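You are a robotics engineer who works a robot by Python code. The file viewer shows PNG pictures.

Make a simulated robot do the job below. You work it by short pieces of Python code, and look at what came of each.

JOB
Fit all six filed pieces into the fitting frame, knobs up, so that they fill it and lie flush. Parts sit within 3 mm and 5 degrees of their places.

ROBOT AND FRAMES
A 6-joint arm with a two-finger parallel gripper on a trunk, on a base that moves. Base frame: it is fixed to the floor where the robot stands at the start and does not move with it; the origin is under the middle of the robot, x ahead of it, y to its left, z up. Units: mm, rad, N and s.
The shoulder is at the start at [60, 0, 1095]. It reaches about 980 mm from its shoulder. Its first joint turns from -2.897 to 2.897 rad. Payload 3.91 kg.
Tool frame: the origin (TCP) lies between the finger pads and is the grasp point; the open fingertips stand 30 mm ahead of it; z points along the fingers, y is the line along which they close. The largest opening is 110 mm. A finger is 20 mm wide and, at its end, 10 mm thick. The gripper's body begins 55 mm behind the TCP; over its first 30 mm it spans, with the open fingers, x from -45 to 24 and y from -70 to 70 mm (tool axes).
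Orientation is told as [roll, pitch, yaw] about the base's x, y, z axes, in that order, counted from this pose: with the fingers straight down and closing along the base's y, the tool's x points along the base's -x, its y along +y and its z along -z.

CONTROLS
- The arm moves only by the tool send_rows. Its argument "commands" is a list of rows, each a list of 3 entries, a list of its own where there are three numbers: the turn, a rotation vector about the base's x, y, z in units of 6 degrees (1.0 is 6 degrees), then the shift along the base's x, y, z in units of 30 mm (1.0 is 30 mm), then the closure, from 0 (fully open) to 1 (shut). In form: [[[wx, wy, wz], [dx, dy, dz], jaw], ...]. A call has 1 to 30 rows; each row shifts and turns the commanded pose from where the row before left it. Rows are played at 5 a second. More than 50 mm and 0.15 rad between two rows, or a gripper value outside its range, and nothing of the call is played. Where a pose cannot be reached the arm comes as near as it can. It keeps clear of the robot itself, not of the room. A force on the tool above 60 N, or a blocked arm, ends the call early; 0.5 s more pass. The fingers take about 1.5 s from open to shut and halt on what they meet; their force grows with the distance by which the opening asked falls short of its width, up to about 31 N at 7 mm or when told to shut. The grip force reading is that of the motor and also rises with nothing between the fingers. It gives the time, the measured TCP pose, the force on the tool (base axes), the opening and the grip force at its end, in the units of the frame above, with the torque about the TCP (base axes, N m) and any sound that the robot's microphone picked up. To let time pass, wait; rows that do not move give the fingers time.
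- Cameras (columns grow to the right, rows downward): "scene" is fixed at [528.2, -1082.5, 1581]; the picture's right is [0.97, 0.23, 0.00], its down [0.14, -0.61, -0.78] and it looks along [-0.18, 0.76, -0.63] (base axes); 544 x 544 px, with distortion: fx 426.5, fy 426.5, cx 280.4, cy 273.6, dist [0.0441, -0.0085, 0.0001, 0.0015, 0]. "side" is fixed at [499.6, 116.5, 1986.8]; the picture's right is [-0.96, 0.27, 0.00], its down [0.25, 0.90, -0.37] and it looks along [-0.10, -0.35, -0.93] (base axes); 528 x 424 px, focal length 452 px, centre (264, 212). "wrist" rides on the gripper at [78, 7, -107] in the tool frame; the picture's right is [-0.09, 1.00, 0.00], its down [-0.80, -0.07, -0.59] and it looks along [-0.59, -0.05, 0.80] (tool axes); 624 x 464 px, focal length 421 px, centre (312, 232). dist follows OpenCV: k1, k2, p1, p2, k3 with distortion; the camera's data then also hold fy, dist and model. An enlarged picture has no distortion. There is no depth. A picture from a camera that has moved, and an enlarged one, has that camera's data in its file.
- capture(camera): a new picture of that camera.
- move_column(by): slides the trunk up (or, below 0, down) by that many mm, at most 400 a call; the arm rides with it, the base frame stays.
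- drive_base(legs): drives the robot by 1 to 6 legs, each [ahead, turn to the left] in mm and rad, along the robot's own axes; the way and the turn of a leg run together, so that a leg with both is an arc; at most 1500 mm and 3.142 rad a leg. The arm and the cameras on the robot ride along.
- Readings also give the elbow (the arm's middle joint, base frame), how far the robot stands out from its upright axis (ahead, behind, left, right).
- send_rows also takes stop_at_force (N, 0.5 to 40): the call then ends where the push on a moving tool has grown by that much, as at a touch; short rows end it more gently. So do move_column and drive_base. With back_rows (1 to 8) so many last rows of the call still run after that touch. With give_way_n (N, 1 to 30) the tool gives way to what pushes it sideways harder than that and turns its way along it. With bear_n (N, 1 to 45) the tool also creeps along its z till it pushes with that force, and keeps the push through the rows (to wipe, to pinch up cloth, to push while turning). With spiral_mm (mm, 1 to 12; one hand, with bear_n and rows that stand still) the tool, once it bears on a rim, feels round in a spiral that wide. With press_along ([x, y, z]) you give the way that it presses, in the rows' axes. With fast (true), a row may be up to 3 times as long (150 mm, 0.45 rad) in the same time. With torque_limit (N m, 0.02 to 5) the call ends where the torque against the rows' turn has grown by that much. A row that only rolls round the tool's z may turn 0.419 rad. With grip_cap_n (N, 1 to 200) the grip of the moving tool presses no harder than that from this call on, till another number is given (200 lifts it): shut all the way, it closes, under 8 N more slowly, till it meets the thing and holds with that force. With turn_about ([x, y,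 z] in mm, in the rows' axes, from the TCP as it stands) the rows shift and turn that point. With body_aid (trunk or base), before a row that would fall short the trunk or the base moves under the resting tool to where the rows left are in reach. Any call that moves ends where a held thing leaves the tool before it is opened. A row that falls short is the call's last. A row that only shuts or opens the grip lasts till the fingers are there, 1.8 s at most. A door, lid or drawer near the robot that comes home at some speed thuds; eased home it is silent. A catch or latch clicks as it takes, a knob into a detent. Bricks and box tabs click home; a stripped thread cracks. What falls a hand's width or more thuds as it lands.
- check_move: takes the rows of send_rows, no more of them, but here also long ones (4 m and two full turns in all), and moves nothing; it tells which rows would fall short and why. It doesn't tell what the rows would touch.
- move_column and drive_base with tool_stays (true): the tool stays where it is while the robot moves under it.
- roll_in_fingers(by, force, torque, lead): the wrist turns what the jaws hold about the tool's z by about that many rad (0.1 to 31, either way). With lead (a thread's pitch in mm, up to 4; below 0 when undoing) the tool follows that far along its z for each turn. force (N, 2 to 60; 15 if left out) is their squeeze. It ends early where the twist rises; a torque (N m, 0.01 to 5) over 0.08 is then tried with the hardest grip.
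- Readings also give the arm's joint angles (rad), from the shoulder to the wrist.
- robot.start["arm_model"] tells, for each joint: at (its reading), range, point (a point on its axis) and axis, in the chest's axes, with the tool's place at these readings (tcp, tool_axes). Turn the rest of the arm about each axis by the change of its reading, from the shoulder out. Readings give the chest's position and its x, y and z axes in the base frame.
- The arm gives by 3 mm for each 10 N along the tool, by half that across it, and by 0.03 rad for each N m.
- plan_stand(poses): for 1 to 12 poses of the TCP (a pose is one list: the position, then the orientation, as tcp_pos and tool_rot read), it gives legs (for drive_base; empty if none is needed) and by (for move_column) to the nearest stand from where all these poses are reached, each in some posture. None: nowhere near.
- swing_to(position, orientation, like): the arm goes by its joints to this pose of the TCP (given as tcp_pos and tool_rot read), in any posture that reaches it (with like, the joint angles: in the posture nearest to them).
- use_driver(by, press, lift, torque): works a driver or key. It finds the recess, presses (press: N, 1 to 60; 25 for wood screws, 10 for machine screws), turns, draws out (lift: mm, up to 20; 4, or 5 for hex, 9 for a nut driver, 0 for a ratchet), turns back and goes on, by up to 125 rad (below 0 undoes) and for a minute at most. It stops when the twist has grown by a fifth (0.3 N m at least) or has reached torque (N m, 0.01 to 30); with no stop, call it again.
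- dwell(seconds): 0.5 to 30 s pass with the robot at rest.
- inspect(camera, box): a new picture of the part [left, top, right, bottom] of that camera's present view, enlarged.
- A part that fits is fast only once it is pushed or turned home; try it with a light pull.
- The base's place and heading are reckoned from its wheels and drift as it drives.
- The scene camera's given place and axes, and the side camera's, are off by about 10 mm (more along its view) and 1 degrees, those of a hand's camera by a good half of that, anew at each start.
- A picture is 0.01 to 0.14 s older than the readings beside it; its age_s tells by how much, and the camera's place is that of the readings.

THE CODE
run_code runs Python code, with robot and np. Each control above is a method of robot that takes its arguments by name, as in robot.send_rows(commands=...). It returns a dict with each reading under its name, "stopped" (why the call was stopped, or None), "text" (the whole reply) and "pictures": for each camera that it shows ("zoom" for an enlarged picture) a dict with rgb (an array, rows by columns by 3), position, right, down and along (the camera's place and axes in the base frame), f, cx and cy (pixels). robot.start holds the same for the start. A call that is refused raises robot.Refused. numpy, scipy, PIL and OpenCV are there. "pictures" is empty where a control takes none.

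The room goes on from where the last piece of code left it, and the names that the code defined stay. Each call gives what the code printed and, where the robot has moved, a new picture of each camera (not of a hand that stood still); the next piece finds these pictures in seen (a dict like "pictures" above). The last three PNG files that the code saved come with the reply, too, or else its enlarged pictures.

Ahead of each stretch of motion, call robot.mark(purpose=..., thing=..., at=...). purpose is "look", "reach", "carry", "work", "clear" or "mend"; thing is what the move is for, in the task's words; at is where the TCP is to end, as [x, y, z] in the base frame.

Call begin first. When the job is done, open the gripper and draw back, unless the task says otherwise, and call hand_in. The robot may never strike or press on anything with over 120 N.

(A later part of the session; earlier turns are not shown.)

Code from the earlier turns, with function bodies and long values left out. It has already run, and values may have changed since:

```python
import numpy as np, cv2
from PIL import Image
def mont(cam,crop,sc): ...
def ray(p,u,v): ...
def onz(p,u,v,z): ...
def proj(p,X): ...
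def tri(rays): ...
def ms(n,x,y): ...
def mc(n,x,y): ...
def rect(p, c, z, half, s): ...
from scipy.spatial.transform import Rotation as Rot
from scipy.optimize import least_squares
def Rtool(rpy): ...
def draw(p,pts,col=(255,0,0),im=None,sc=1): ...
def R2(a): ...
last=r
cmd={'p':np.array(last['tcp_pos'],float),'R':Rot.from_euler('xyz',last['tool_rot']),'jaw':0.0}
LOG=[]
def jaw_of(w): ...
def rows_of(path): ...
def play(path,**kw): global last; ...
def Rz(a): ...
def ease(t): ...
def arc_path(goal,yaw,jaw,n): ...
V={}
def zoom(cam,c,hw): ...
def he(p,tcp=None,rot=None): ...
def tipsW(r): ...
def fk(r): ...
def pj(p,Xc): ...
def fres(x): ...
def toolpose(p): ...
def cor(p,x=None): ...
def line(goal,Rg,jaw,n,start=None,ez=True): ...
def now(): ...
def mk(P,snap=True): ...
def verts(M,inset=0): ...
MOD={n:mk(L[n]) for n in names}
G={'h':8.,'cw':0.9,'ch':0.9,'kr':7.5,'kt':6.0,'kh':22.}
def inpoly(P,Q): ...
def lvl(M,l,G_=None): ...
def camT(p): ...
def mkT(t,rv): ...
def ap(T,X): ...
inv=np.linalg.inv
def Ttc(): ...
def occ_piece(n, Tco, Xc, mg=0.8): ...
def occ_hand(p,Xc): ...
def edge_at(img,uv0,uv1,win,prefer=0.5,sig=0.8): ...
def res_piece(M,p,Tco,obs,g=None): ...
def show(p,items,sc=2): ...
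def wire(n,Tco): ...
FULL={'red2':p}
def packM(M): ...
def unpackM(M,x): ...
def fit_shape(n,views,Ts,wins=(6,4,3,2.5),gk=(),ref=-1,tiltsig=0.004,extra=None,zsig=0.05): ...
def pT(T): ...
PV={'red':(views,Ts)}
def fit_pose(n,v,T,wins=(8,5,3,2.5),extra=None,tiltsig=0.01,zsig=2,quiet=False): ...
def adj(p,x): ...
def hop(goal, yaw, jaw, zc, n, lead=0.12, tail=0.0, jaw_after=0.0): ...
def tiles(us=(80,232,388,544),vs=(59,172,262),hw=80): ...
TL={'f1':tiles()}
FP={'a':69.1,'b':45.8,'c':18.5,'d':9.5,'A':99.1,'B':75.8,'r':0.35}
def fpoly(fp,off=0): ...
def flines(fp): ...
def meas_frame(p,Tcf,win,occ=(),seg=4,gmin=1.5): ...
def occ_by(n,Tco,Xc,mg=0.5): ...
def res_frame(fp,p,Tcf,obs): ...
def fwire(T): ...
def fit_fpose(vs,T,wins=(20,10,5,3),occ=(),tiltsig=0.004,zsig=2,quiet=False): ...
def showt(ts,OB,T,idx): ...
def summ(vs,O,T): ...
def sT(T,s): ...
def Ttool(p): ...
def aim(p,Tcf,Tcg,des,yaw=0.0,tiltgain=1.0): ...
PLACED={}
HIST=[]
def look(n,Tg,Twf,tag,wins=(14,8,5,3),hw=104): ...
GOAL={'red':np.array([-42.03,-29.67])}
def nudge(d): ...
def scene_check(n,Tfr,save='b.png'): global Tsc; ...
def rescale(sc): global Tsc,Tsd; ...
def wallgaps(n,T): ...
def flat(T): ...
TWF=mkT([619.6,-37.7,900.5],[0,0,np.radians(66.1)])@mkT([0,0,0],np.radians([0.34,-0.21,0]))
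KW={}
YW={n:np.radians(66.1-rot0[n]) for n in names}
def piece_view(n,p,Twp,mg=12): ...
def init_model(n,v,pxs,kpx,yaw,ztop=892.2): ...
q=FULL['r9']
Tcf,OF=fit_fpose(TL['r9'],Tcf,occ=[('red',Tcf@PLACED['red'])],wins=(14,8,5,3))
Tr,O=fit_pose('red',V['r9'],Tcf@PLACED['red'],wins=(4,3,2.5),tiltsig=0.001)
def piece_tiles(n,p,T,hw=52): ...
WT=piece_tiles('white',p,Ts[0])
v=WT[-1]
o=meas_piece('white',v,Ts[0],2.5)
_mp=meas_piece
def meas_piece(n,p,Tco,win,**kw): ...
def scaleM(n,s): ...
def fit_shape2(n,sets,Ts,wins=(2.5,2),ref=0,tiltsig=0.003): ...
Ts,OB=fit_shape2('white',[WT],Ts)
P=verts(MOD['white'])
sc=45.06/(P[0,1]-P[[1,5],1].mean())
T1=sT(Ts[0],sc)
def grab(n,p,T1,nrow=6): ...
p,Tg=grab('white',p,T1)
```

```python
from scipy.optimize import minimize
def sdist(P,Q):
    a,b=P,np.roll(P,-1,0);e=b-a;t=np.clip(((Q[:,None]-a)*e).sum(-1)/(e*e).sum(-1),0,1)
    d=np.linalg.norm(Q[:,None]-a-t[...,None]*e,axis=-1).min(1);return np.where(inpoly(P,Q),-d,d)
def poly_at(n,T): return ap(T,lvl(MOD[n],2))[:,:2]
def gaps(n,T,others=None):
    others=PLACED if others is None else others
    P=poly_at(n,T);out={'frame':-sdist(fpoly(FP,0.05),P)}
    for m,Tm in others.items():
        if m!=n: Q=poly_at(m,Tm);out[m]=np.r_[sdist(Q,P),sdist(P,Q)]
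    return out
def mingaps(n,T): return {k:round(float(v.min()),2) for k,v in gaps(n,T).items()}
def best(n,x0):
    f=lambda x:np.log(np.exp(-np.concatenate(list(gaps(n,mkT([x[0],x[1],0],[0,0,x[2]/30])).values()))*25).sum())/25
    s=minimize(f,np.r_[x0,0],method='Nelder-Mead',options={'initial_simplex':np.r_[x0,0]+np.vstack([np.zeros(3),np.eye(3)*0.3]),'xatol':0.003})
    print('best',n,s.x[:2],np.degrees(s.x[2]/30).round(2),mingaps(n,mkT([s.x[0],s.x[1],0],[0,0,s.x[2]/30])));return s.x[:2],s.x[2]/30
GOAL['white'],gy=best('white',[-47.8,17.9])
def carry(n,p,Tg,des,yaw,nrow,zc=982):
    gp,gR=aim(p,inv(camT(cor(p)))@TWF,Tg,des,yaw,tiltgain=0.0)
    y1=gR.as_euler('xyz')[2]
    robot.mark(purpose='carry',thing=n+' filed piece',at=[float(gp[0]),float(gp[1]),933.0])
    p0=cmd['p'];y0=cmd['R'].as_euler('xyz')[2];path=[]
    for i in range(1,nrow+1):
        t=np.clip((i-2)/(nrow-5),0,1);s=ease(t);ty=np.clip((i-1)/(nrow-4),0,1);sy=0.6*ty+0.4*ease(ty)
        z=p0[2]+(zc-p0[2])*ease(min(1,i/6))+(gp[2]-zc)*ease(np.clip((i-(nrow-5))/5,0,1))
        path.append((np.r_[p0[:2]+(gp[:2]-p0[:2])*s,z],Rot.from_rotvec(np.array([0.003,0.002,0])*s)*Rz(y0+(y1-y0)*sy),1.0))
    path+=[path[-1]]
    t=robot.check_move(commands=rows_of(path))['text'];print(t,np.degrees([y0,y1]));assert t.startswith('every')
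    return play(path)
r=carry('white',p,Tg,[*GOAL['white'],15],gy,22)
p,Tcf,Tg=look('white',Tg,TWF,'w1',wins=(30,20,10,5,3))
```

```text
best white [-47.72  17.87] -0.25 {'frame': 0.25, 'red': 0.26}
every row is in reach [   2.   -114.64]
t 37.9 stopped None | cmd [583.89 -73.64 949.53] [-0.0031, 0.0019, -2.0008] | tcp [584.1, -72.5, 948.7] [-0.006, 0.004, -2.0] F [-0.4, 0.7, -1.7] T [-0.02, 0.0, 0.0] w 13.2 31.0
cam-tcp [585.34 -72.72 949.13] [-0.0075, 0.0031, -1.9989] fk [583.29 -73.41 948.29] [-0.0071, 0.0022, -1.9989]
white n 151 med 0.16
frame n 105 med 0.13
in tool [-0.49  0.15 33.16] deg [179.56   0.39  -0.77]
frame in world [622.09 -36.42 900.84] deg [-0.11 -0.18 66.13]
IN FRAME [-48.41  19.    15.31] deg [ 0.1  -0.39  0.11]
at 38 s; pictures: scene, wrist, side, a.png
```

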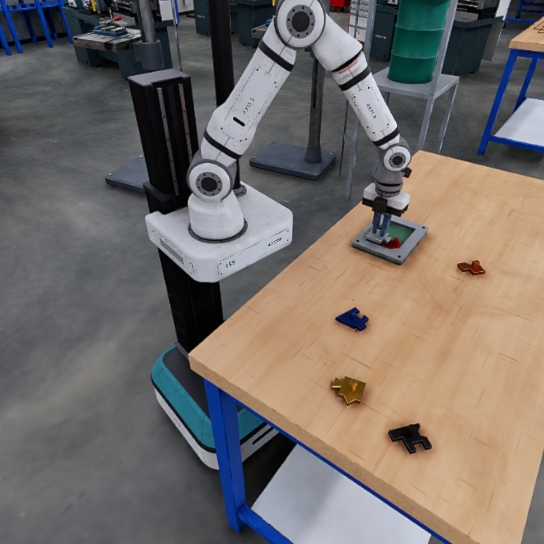

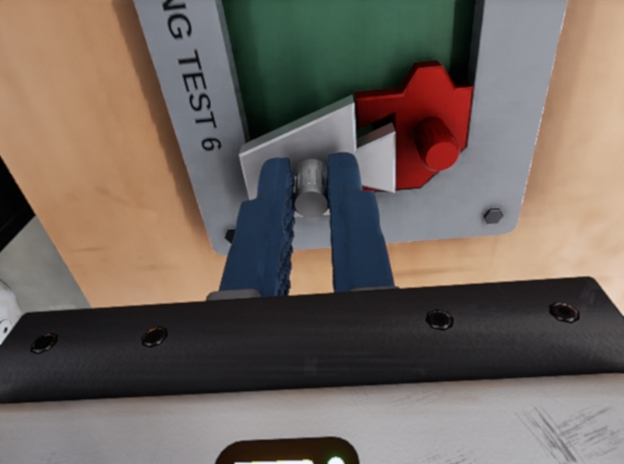

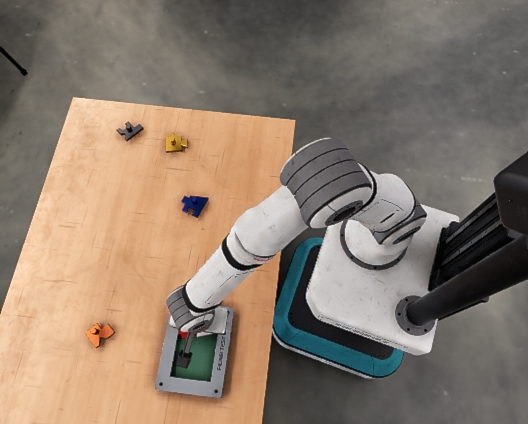

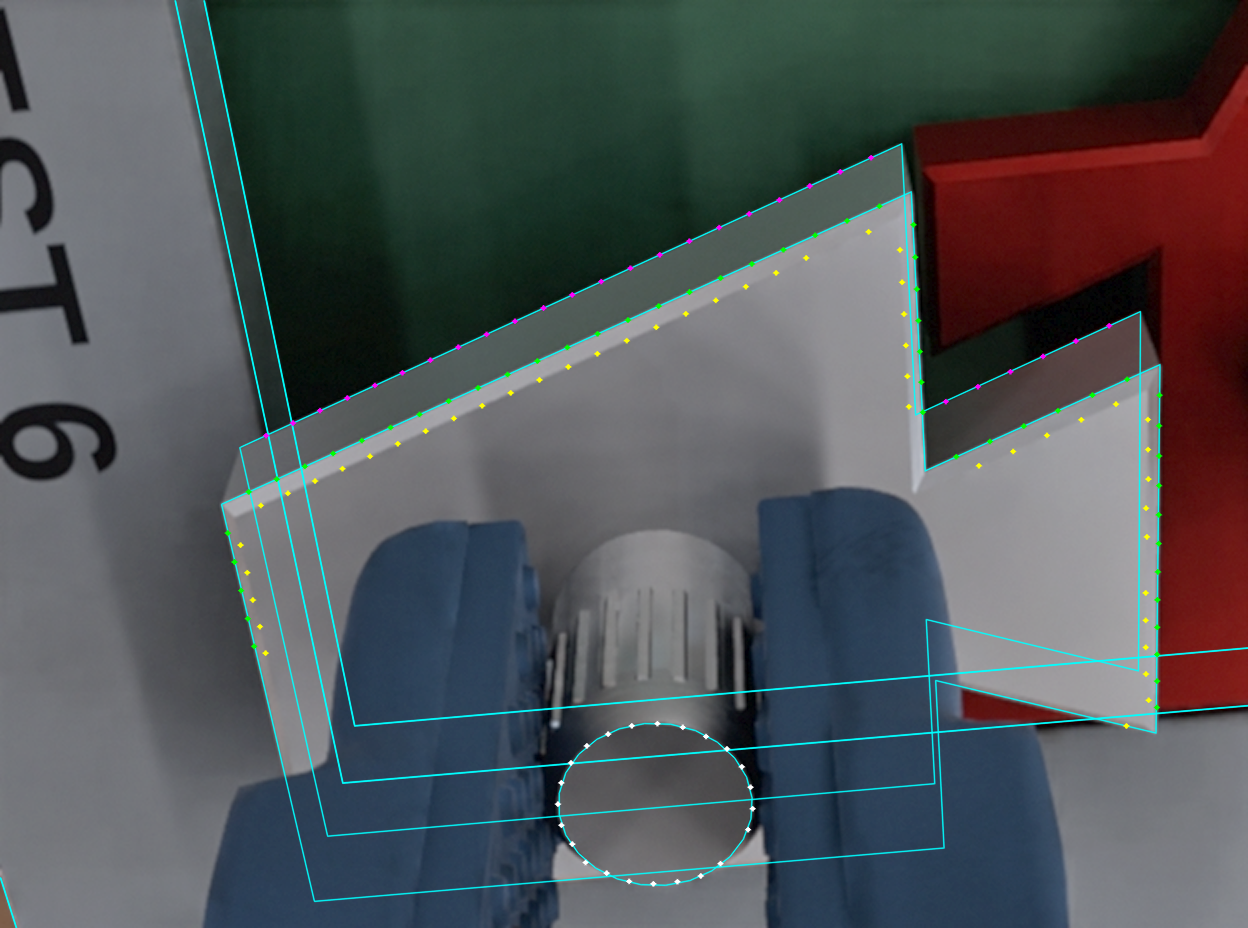

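```python
def inview(n,v,T):
    uv=pj(v,ap(T,lvl(MOD[n],1)));return uv[:,0].max()>0 and uv[:,0].min()<624 and uv[:,1].max()>-150 and uv[:,1].min()<464
def fit_world(ts,Tcf,held,wins=(4,2.5),update=False,psig=0.3,tiltref=None):
    ns=list(PLACED);PL=dict(PLACED)
    for win in wins:
        occ=held+[(m,Tcf@PL[m]) for m in ns]
        OF=[meas_frame(v,Tcf,win,occ) for v in ts]
        OP={}
        for m in ns:
            def ex(Xc,m=m):
                h=np.zeros(len(Xc),bool)
                for k,T in occ:
                    if k!=m: h|=occ_by(k,T,Xc)
                X=ap(inv(Tcf),Xc);C=inv(Tcf)[:3,3];Q=X+(C-X)*((-0.6-X[:,2])/(C[2]-X[:,2]))[:,None]
                low=X[:,2]<-3
                h|=low&~inpoly(fpoly(FP,-0.3),Q[:,:2])
                # chamfer feet that lie next to a neighbour are not told apart safely
                mid=(X[:,2]<-0.4)&~low;near=sdist(fpoly(FP),X[:,:2])>-1.0
                for k in ns:
                    if k!=m: near|=sdist(poly_at(k,PL[k]),X[:,:2])<1.0
                return h|(mid&near)
            OP[m]=[meas_piece(m,v,Tcf@PL[m],win,extra=ex) if inview(m,v,Tcf@PL[m]) else np.zeros((0,5)) for v in ts]
        def un(x): return Tcf@mkT(x[:3],x[3:6]/80),{m:PL[m]@mkT([a[0],a[1],0],[0,0,a[2]/30]) for m,a in zip(ns,x[6:].reshape(-1,3))}
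        def f(x):
            T,Q=un(x);out=[res_frame(FP,v,T,o)/0.5 for v,o in zip(ts,OF)]
            for m in ns:
                out+=[res_piece(MOD[m],v,T@Q[m],o)/0.4 for v,o in zip(ts,OP[m]) if len(o)]
                D=inv(PLACED[m])@Q[m];out.append(np.array([D[0,3],D[1,3],D[1,0]*30])/psig)
            return np.concatenate(out+[x[:6]/3])
        s=least_squares(f,np.zeros(6+3*len(ns)),loss='cauchy',f_scale=1.5);Tcf,PL=un(s.x)
    print('world fit',len(s.fun),round(np.median(np.abs(s.fun))*0.45,2),{m:(sum(map(len,OP[m])),PL[m][:2,3].round(2).tolist(),round(float(np.degrees(PL[m][1,0])),2)) for m in ns})
    if update:
        for m in ns:
            if sum(map(len,OP[m]))>40: PLACED[m]=PL[m]
    return Tcf,PL,OF,OP
Tcf,PL,OF,OP=fit_world(TL['w1'],Tcf,[('white',Tg)]);print(pT(inv(Tcf)@Tg),pT(camT(cor(p))@Tcf))
summ(TL['w1'],OF,Tcf)
v=scene_check('white',inv(Tcf)@Tg)
```

```text
world fit 223 0.16 {'red': (109, [-42.31, -29.99], -0.08)}
[-48.46  18.89  15.37] deg [ 0.23 -0.42  0.1 ] [622.05 -36.34 900.8 ] deg [-0.24 -0.15 66.13]
{(1, 0): (11, 0.41), (1, 2): (12, -0.44), (1, 3): (27, 0.16), (2, 0): (2, 0.44), (2, 3): (12, 0.05), (3, 0): (1, 0.62), (3, 3): (23, -0.0), (4, 0): (11, 0.36), (4, 2): (6, -0.16)}
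at 38 s; pictures: b.png
```

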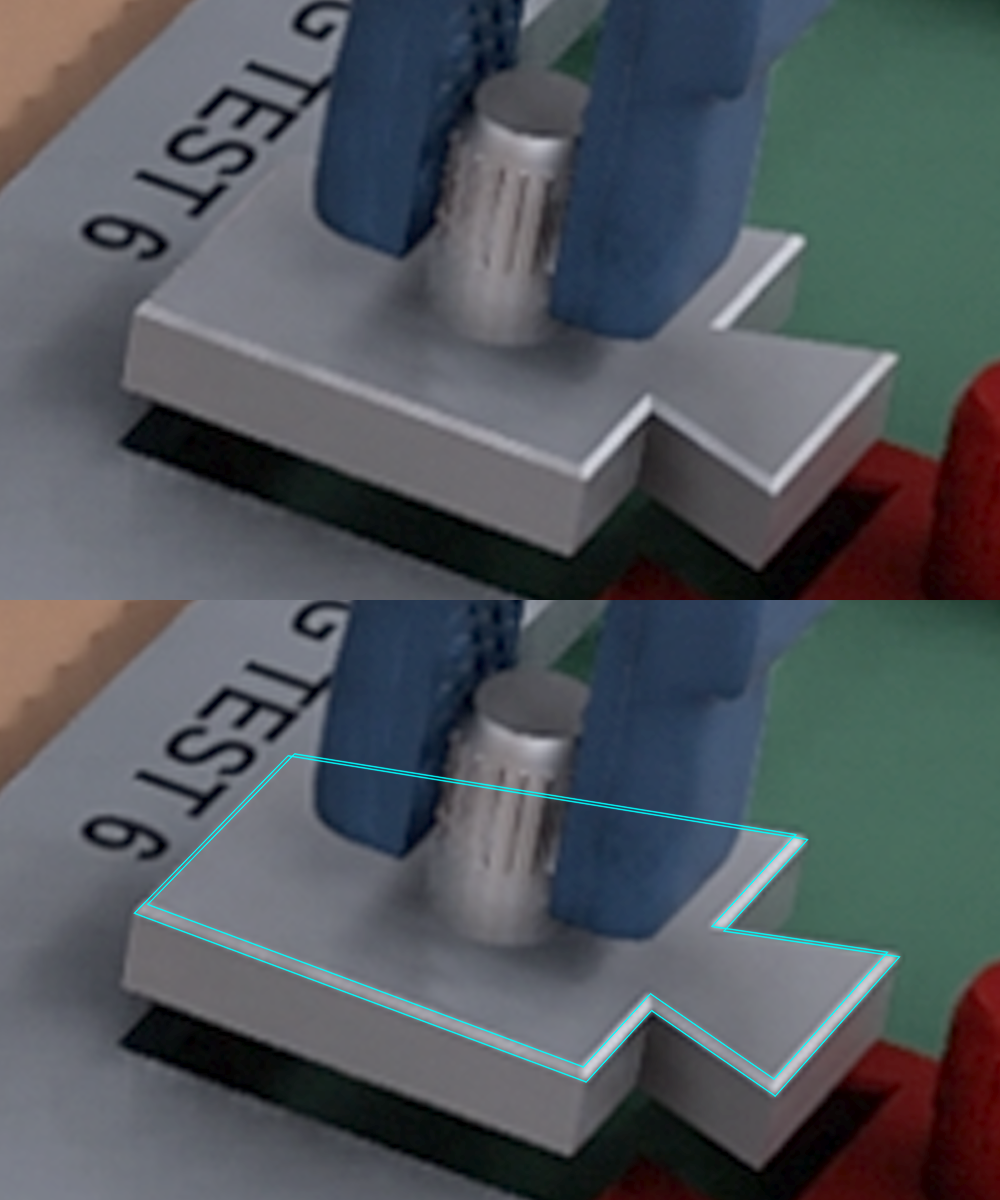

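```python
PLACED['red']=mkT([-42.28,-30.0,0.1],[0,0,np.radians(-0.07)])
GOAL['white'],gy=best('white',[-47.8,17.9]);gy=np.radians(-0.15)
def look(n,Tg,Twf,tag,wins=(20,10,5),hw=112,update=False):
    p=now();ts=tiles();TL[tag]=ts;FULL[tag]=p
    v=zoom('wrist',(306,148),hw)
    Tcf=inv(camT(cor(p)))@Twf
    Tg,OB=fit_pose(n,[v]+[t for t in ts if inview(n,t,Tg)],Tg,wins=(5,3,2.5),quiet=True)
    Tcf,OF=fit_fpose(ts,Tcf,occ=[(n,Tg)]+[(m,Tcf@T) for m,T in PLACED.items()],wins=wins,quiet=True)
    Tcf,PL,OF,OP=fit_world(ts,Tcf,[(n,Tg)],update=update,wins=(5,3,2.5))
    if (inv(Tcf)@Tg)[2,3]<9:
        def ex(Xc):
            h=np.zeros(len(Xc),bool)
            for k,T in PL.items(): h|=occ_by(k,Tcf@T,Xc)
            X=ap(inv(Tcf),Xc);C=inv(Tcf)[:3,3];Q=X+(C-X)*((0-X[:,2])/(C[2]-X[:,2]))[:,None]
            return h|((X[:,2]<-0.3)&~inpoly(fpoly(FP,-0.5),Q[:,:2]))
        Tg,OB=fit_pose(n,[v]+[t for t in ts if inview(n,t,Tg)],Tg,wins=(2.5,2),quiet=True,extra=ex)
    Tfr=inv(Tcf)@Tg
    print('in tool',pT(Ttc()@Tg));print('frame in world',pT(camT(cor(p))@Tcf));print('IN FRAME',pT(Tfr),'bottom',ap(Tfr,np.array([0,0,-G['h']])),{k:round(float(g_.min()),2) for k,g_ in gaps(n,Tfr,PL).items()})
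    print('mean F',last.get('mean force'),'q',last['joint angles'])
    HIST.append((tag,cmd['p'].copy(),cmd['R'],Tcf,Tg,LOG[-1],p))
    Image.fromarray(show(v,[(wire(n,Tg)+fwire(Tcf)+[ap(Tcf@T,lvl(MOD[m],0)) for m,T in PL.items()],OB[0])])).save('a.png')
    return p,Tcf,Tg
def correct(n,z,yaw,nrow=2,still=1,gain=1.0,**kw):
    cur=inv(Tcf)@Tg;b=ap(cur,np.array([0,0,-G['h']]));d=np.r_[(GOAL[n]-b[:2])*gain,z-cur[2,3]];dy=yaw-np.arctan2(cur[1,0],cur[0,0])
    print('delta',d,np.degrees(dy).round(2))
    Rw=Rz(np.radians(66.1)).as_matrix();gp=cmd['p']+Rw@d;gR=Rz(dy)*cmd['R']
    return play(line(gp,gR,1.0,nrow,ez=False)+[(gp,gR,1.0)]*still,**kw)
TW2=camT(cor(p))@Tcf
r=correct('white',10.5,gy)
p,Tcf,Tg=look('white',Tg,TW2,'w2')
```

```text
best white [-47.73  17.87] -0.31 {'frame': 0.22, 'red': 0.22}
delta [ 0.66 -1.06 -4.87] -0.25
t 38.6 stopped None | cmd [585.13 -73.46 944.66] [-0.0031, 0.0019, -2.0053] | tcp [586.0, -74.5, 943.9] [-0.008, 0.003, -2.009] F [0.3, 0.2, -2.1] T [0.01, 0.02, 0.02] w 13.2 30.6
cam-tcp [586.71 -72.72 943.88] [-0.008, 0.0038, -2.0067] fk [585.79 -73.83 943.16] [-0.007, 0.0037, -2.0076]
world fit 209 0.15 {'red': (91, [-42.31, -30.0], -0.09)}
in tool [-0.5   0.13 33.16] deg [179.57   0.39  -0.77]
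frame in world [621.57 -35.67 900.69] deg [-0.29 -0.21 66.18]
IN FRAME [-48.31  17.01  10.29] deg [ 0.31 -0.4  -0.39] bottom [-48.25  17.06   1.09] {'frame': -0.32, 'red': -0.59}
mean F None q [-0.831, 0.471, 0.0, 2.077, 0.012, 0.597, 2.178]
at 39 s; pictures: scene, wrist, side, a.png
```

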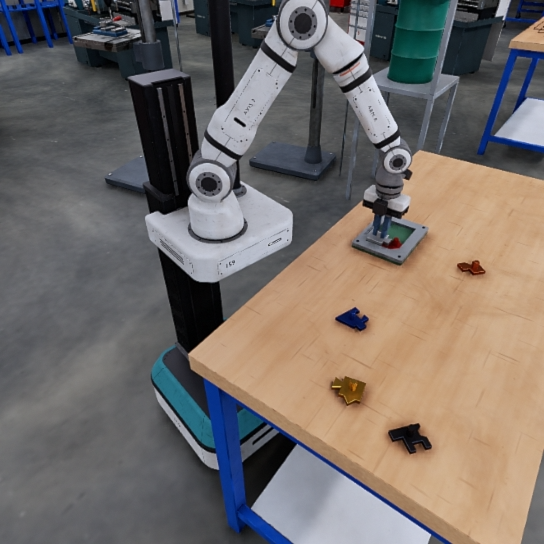

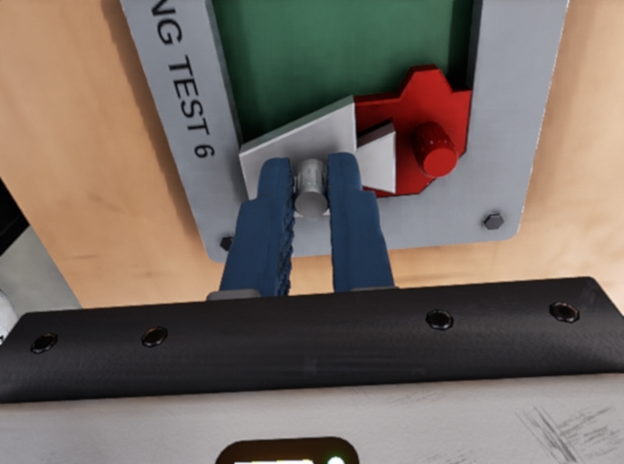

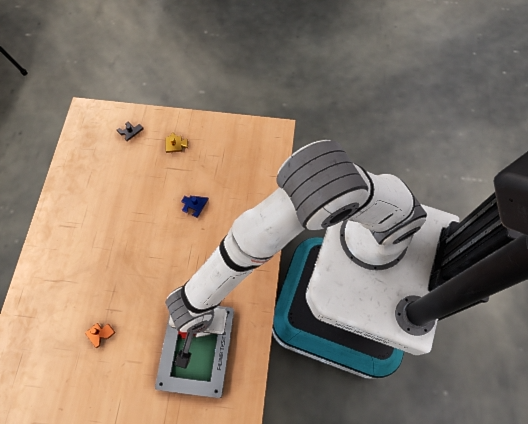

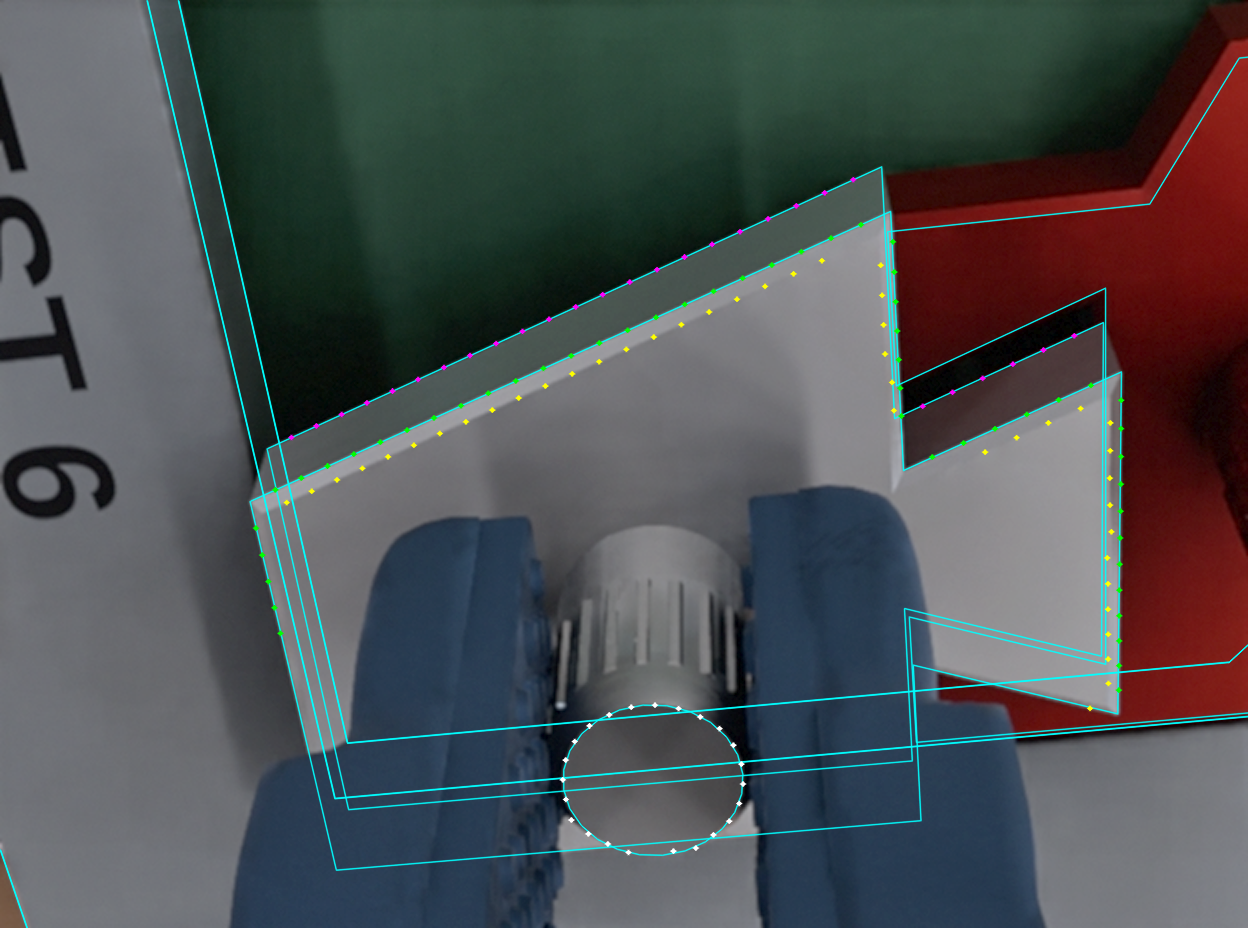

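```python
def enter(n,z,yaw,gain=0.85,nrow=2,**kw):
    cur=inv(Tcf)@Tg;b=ap(cur,np.array([0,0,-G['h']]));d=np.r_[(GOAL[n]-b[:2])*gain,z-cur[2,3]];dy=(yaw-np.arctan2(cur[1,0],cur[0,0]))*gain
    print('delta',d,np.degrees(dy).round(2))
    Rw=Rz(np.radians(66.1)).as_matrix();g1=cmd['p']+Rw@(d*[1,1,0]);gp=cmd['p']+Rw@d;gR=Rz(dy)*cmd['R']
    return play([(g1,gR,1.0)]+line(gp,gR,1.0,nrow,start=(g1,gR,1.0),ez=False),**kw)
r=enter('white',7.3,gy,stop_at_force=10)
p,Tcf,Tg=look('white',Tg,TW2,'w3')
```

```text
delta [ 0.44  0.69 -2.99] 0.2
t 39.6 stopped None | cmd [584.67 -72.79 941.67] [-0.0031, 0.0019, -2.0017] | tcp [585.8, -72.2, 940.7] [-0.008, 0.003, -2.009] F [0.7, 0.8, -1.4] T [0.0, -0.01, 0.02] w 13.2 31.6
cam-tcp [586.77 -72.04 941.97] [-0.0093, 0.0027, -2.0076] fk [585.21 -72.89 940.18] [-0.0061, 0.0041, -2.0076]
world fit 224 0.14 {'red': (103, [-42.33, -29.99], -0.08)}
in tool [-0.5   0.14 33.16] deg [179.58   0.4   -0.77]
frame in world [622.15 -35.98 901.94] deg [-0.15 -0.14 66.11]
IN FRAME [-47.68  17.91   7.04] deg [ 0.25 -0.42 -0.38] bottom [-47.61  17.95  -2.16] {'frame': 0.32, 'red': 0.07}
mean F None q [-0.833, 0.476, 0.0, 2.08, 0.012, 0.588, 2.18]
at 40 s; pictures: scene, wrist, side, a.png
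```

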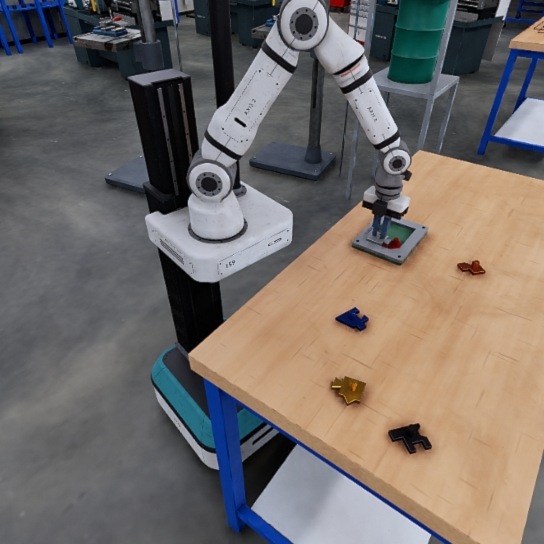

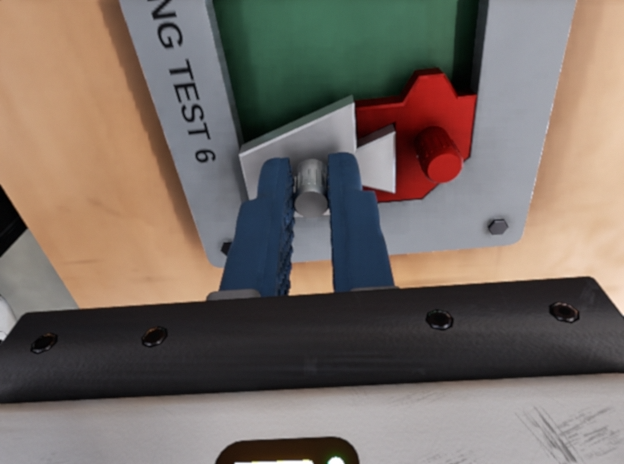

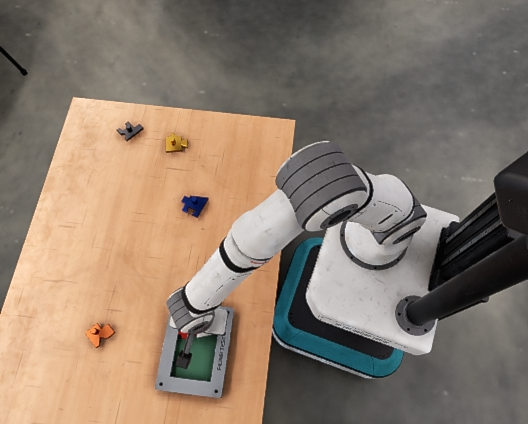

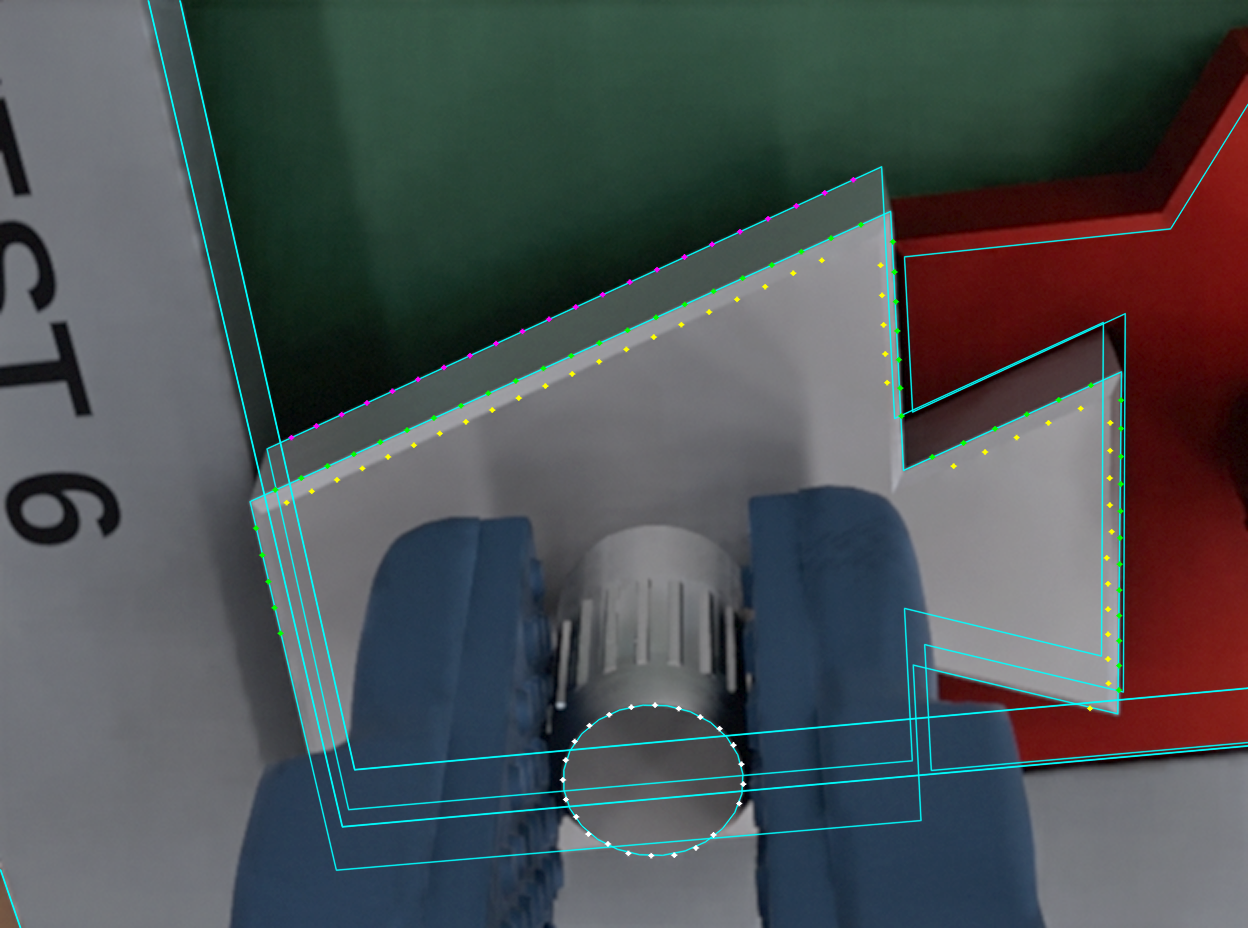

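```python
GOAL['white']=np.array([-47.9,18.1])
r=correct('white',-0.7,np.radians(-0.15),nrow=3,still=2,stop_at_force=10)
p,Tcf,Tg=look('white',Tg,TW2,'w4')
```

```text
delta [-0.29  0.15 -7.74] 0.23
t 40.8 stopped None | cmd [584.42 -72.99 933.94] [-0.0031, 0.0019, -1.9977] | tcp [584.6, -72.1, 934.7] [-0.008, 0.004, -2.001] F [-0.4, -0.4, -1.6] T [0.02, 0.02, 0.02] w 13.2 31.1
cam-tcp [585.33 -72.1  933.76] [-0.0079, 0.004, -1.9992] fk [584.38 -73.06 933.4 ] [-0.0068, 0.0035, -1.9987]
world fit 256 0.15 {'red': (132, [-42.43, -29.9], 0.01)}
in tool [-0.53  0.16 33.23] deg [179.49   0.38  -0.8 ]
frame in world [621.21 -35.89 900.6 ] deg [-0.21 -0.23 66.1 ]
IN FRAME [-48.03  18.24   0.19] deg [ 0.15 -0.39  0.16] bottom [-47.97  18.27  -9.01] {'frame': 0.01, 'red': -0.07}
mean F [0.52, -0.65, -1.56] q [-0.833, 0.489, 0.0, 2.084, 0.012, 0.572, 2.171]
at 41 s; pictures: scene, wrist, side, a.png
```

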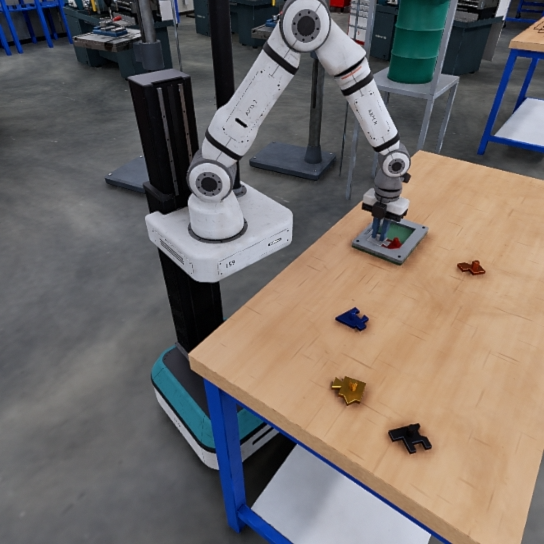

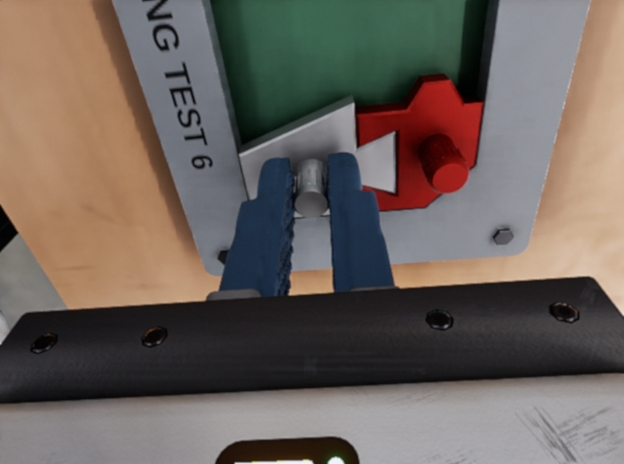

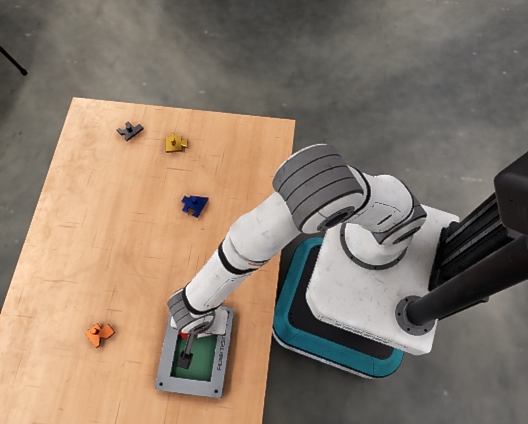

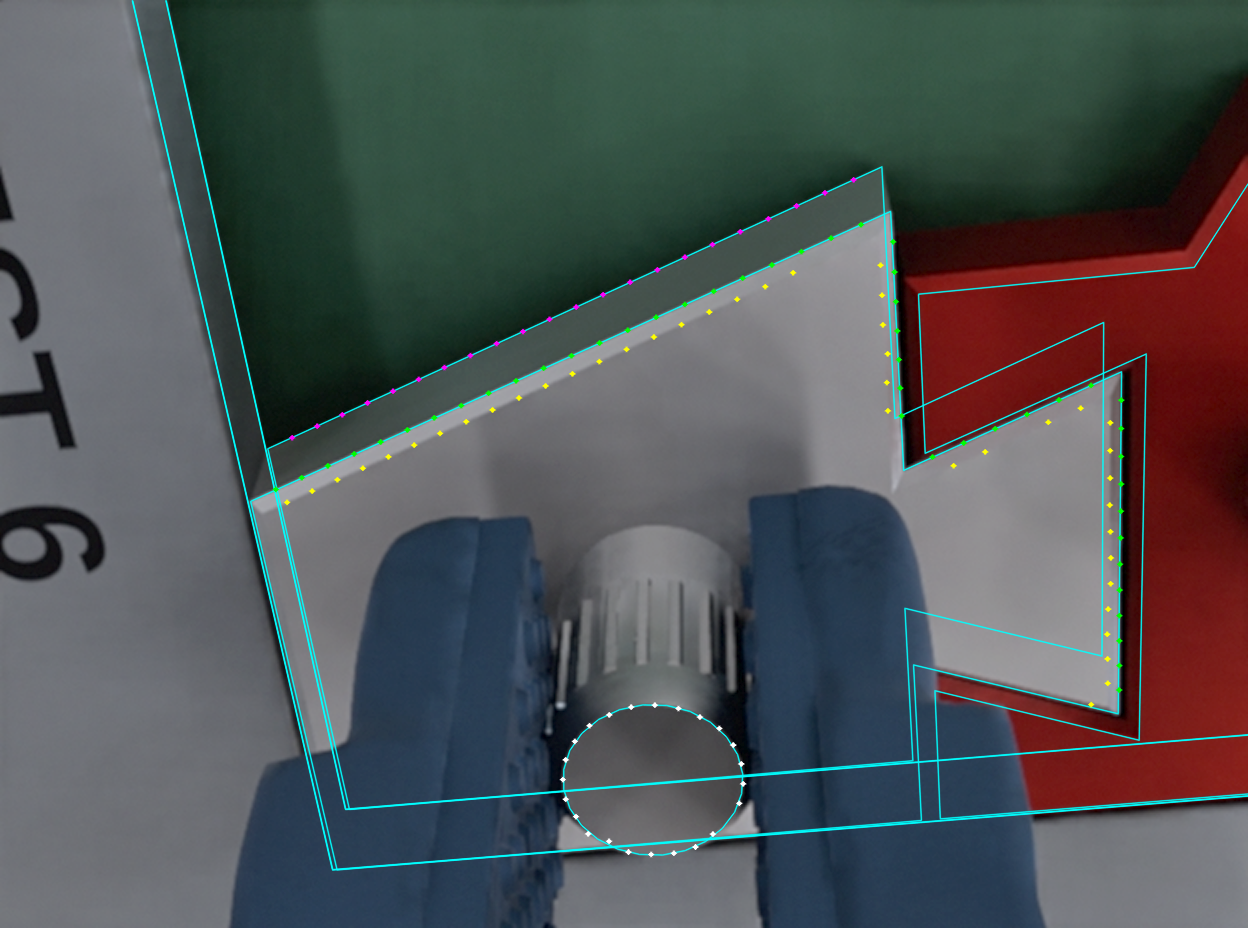

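```python
def release(n,tag):
    global Tcf
    PLACED[n]=flat(inv(Tcf)@Tg);PLACED[n][2,3]=0.1;Tw=camT(cor(p))@Tcf
    robot.mark(purpose='clear',thing=n+' filed piece',at=[float(x) for x in cmd['p']+[0,0,36]])
    r=play([(cmd['p'],cmd['R'],jaw_of(27))]+line(cmd['p']+[0,0,36],cmd['R'],jaw_of(27),3,ez=False))
    q=now();FULL[tag]=q;ts=TL[tag]=tiles();T=inv(camT(cor(q)))@Tw
    T,OF=fit_fpose(ts,T,occ=[(m,T@Q) for m,Q in PLACED.items()],wins=(20,10,5),quiet=True)
    T,PL,OF,OP=fit_world(ts,T,[],update=True,wins=(6,4,2.5));print(pT(camT(cor(q))@T));AFT[tag]=T
    return q,T
AFT={}
def goto_piece(n,yaw,nrow):
    robot.mark(purpose='reach',thing=n+' filed piece',at=[*map(float,KW[n]),925])
    p0=cmd['p'];y0=cmd['R'].as_euler('xyz')[2];tilt=(cmd['R']*Rz(-y0)).as_rotvec();path=[]
    for i in range(1,nrow+1):
        t=i/nrow;s=ease(t);sy=0.6*t+0.4*s
        path.append((np.r_[p0[:2]+(KW[n]-p0[:2])*s,p0[2]+(985-p0[2])*ease(min(1,i/4))+12*np.sin(np.pi*t)],Rot.from_rotvec(tilt*(1-s))*Rz(y0+(yaw-y0)*sy),jaw_of(44)))
    t=robot.check_move(commands=rows_of(path))['text'];print(t);assert t.startswith('every')
    play(path);q=now()
    V[n+'1'],T=piece_view(n,q,mkT([*KW[n],892.5],[0,0,YW[n]]))
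    Image.fromarray(show(V[n+'1'],[])).save('a.png');return q,T
release('white','w5')
p,T1=goto_piece('black',np.radians(26),22)
```

```text
t 42.7 stopped None | cmd [584.42 -72.99 969.94] [-0.0031, 0.0019, -1.9977] | tcp [582.8, -73.1, 968.9] [-0.008, 0.004, -2.001] F [0.5, 0.0, 0.0] T [-0.03, 0.01, 0.01] w 27.1 0.0
cam-tcp [584.85 -73.65 969.3 ] [-0.0069, 0.002, -1.9989] fk [583.41 -74.22 969.8 ] [-0.0065, 0.0033, -1.9984]
world fit 360 0.13 {'red': (108, [-42.31, -29.91], -0.02), 'white': (123, [-47.88, 18.2], 0.12)}
[621.53 -36.46 900.21] deg [-0.29 -0.13 66.13]
every row is in reach
t 47.4 stopped None | cmd [ 653.56 -653.71  985.  ] [0.0, 0.0, 0.4538] | tcp [653.8, -654.8, 985.0] [0.004, 0.0, 0.454] F [0.4, 0.1, 0.1] T [0.02, 0.01, 0.03] w 44.3 0.1
cam-tcp [ 654.45 -655.5   984.88] [0.0016, 0.0016, 0.4542] fk [ 654.04 -654.86  984.34] [0.0036, 0.0012, 0.4545]
at 47 s; pictures: scene, wrist, side, a.png
```

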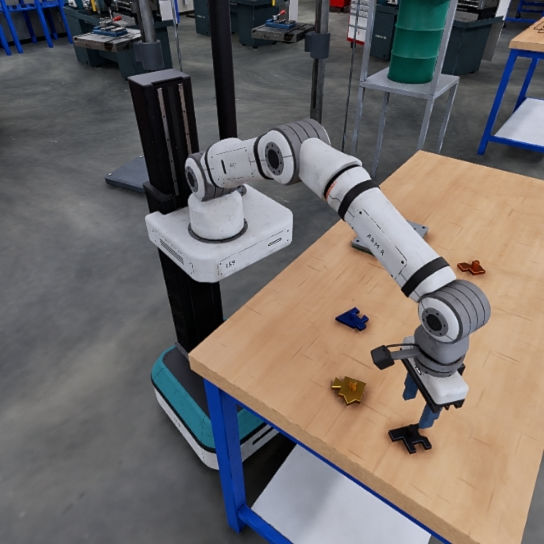

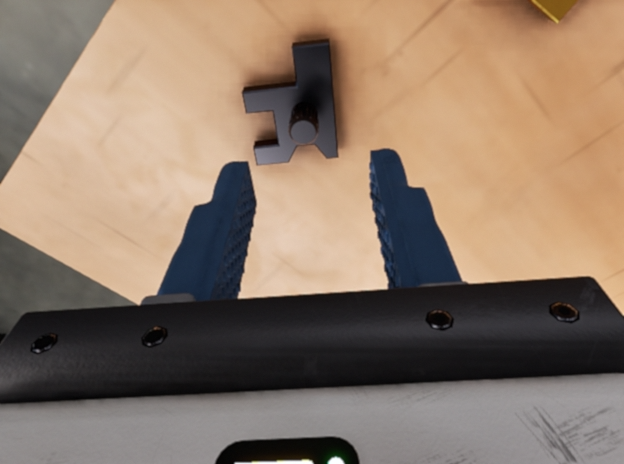

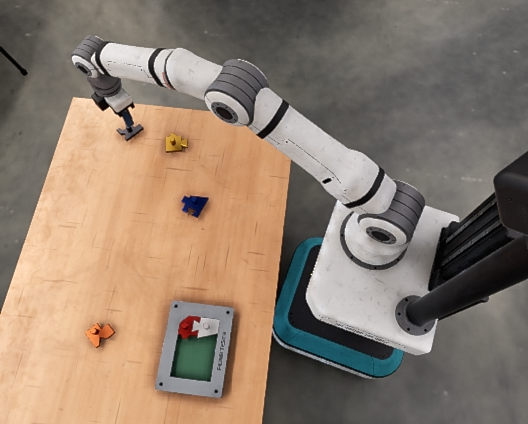

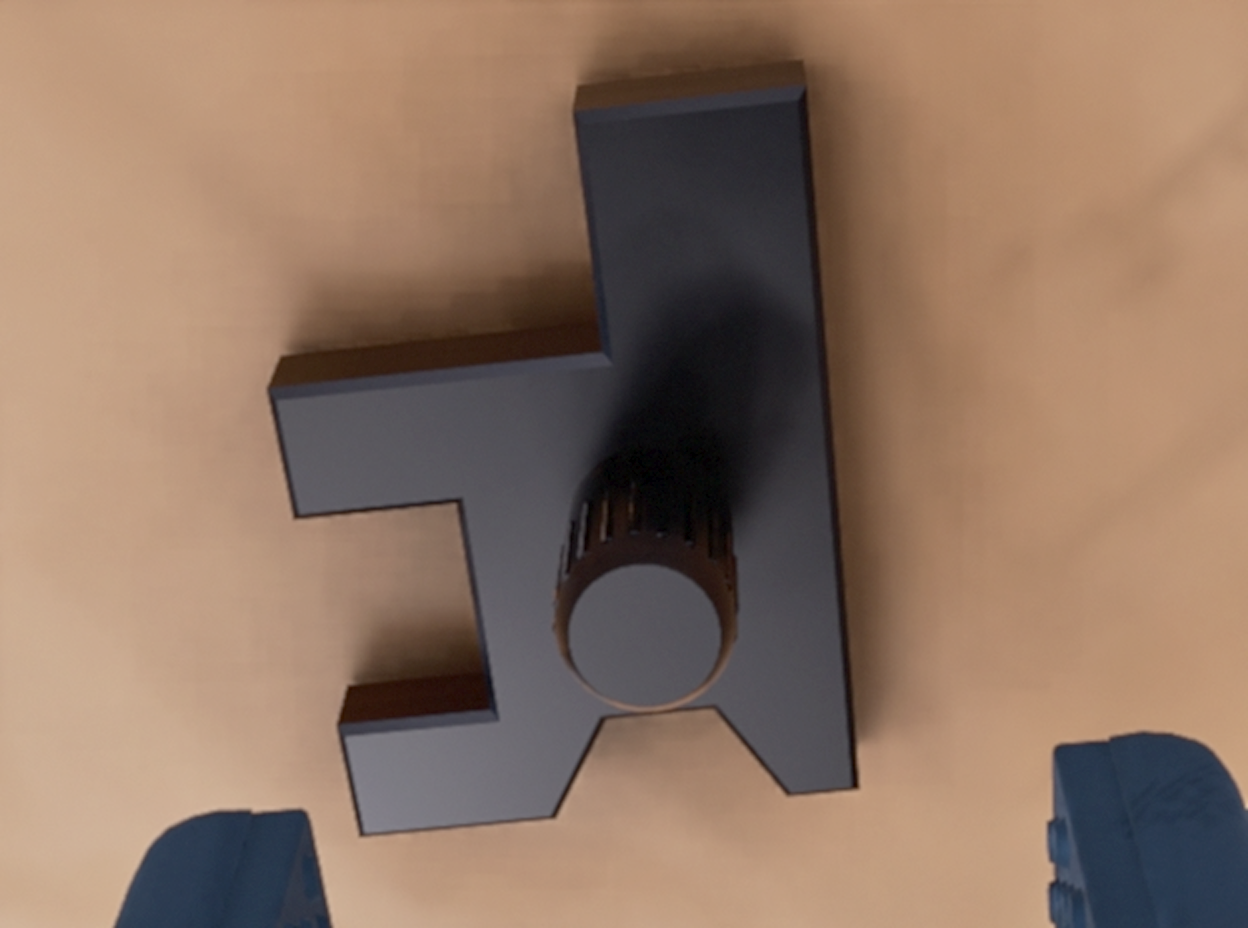

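```python
def model_piece(n,pxs,kpx):
    T1=init_model(n,V[n+'1'],pxs,kpx,YW[n],892.8)
    Ts,OB=fit_shape(n,[V[n+'1']],[T1],wins=(3,2.5))
    WT=piece_tiles(n,p,Ts[0]);Ts,OB2=fit_shape2(n,[WT],Ts,wins=(3,2.5,2))
    PV[n]=([WT],Ts);P=verts(MOD[n]);print(P.T,np.degrees(MOD[n]['th']),pT(camT(cor(p))@Ts[0]))
    Image.fromarray(show(V[n+'1'],[(wire(n,Ts[0]),OB[0])])).save('a.png');return Ts[0],P
T1,P=model_piece('black',[(574,111),(806,85),(859,789),(787,796),(715,709),(606,718),(556,819),(359,837),(338,724),(488,708),(457,503),(293,519),(269,388),(600,352)],(645,635))
```

```text
black [(211, 0.13)] {'h': 9.2, 'cw': 0.808, 'ch': 0.85, 'kr': 7.5, 'kt': 5.732, 'kh': 21.566}
black 493 0.21348296803321887
[[ 14.7   14.7    3.68   3.68 -14.81 -14.81 -25.81 -25.81 -16.77 -16.77 -25.82 -25.82  32.87  32.87]
 [  2.06  29.31  29.31  15.7   15.7   29.3   29.3   11.44   5.68  -3.55  -9.24 -15.77 -15.77   2.06]] [   0.     90.    180.     90.      0.     90.    180.   -122.51  180.    122.15 -180.    -90.      0.     90.  ] [ 654.6  -659.33  892.46] deg [  -0.16   -0.21 -153.32]
at 47 s; pictures: a.png
```

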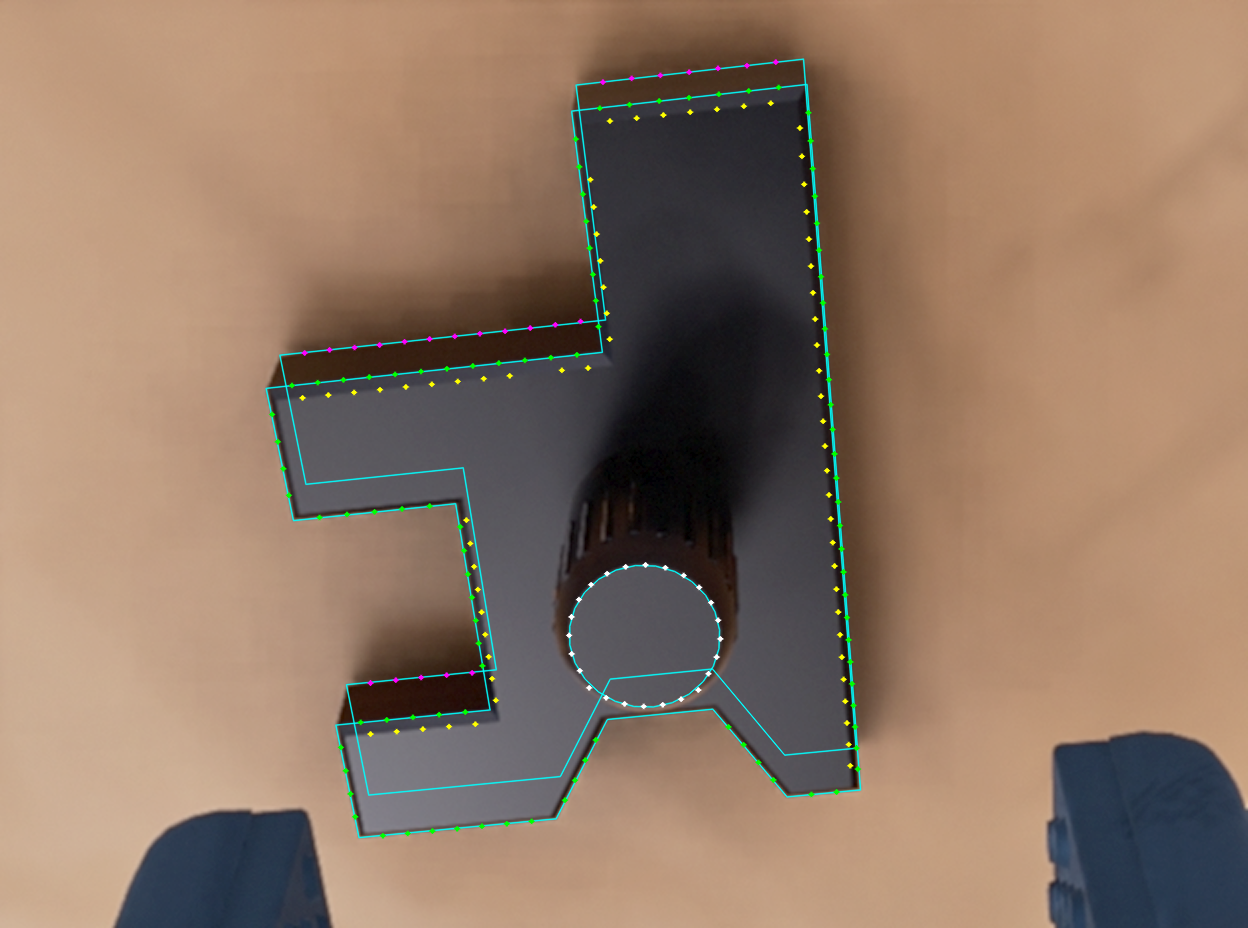

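```python
p,Tg=grab('black',p,T1)
```

```text
piece in world [ 654.6  -659.33  892.46] deg [  -0.16   -0.21 -153.32] in tool [ 1.4  -3.64 92.41] deg [179.93   0.12  -0.65]
t 49.5 stopped None | cmd [ 653.71 -657.53  925.58] [0.0, 0.0, 0.4538] | tcp [654.3, -658.4, 925.2] [-0.006, 0.004, 0.454] F [-0.1, 0.2, 0.2] T [0.01, -0.01, 0.01] w 13.2 30.6
cam-tcp [ 654.5  -658.16  925.8 ] [-0.0065, 0.0033, 0.4528] fk [ 653.93 -657.95  925.37] [-0.0047, 0.003, 0.4547]
black n 125 med 0.17
in tool [-0.64  0.09 33.75] deg [179.63  -0.1   -0.6 ] world [ 655.02 -658.04  892.05] deg [  -0.     -0.09 -153.45]
at 50 s; pictures: scene, wrist, side, a.png
```

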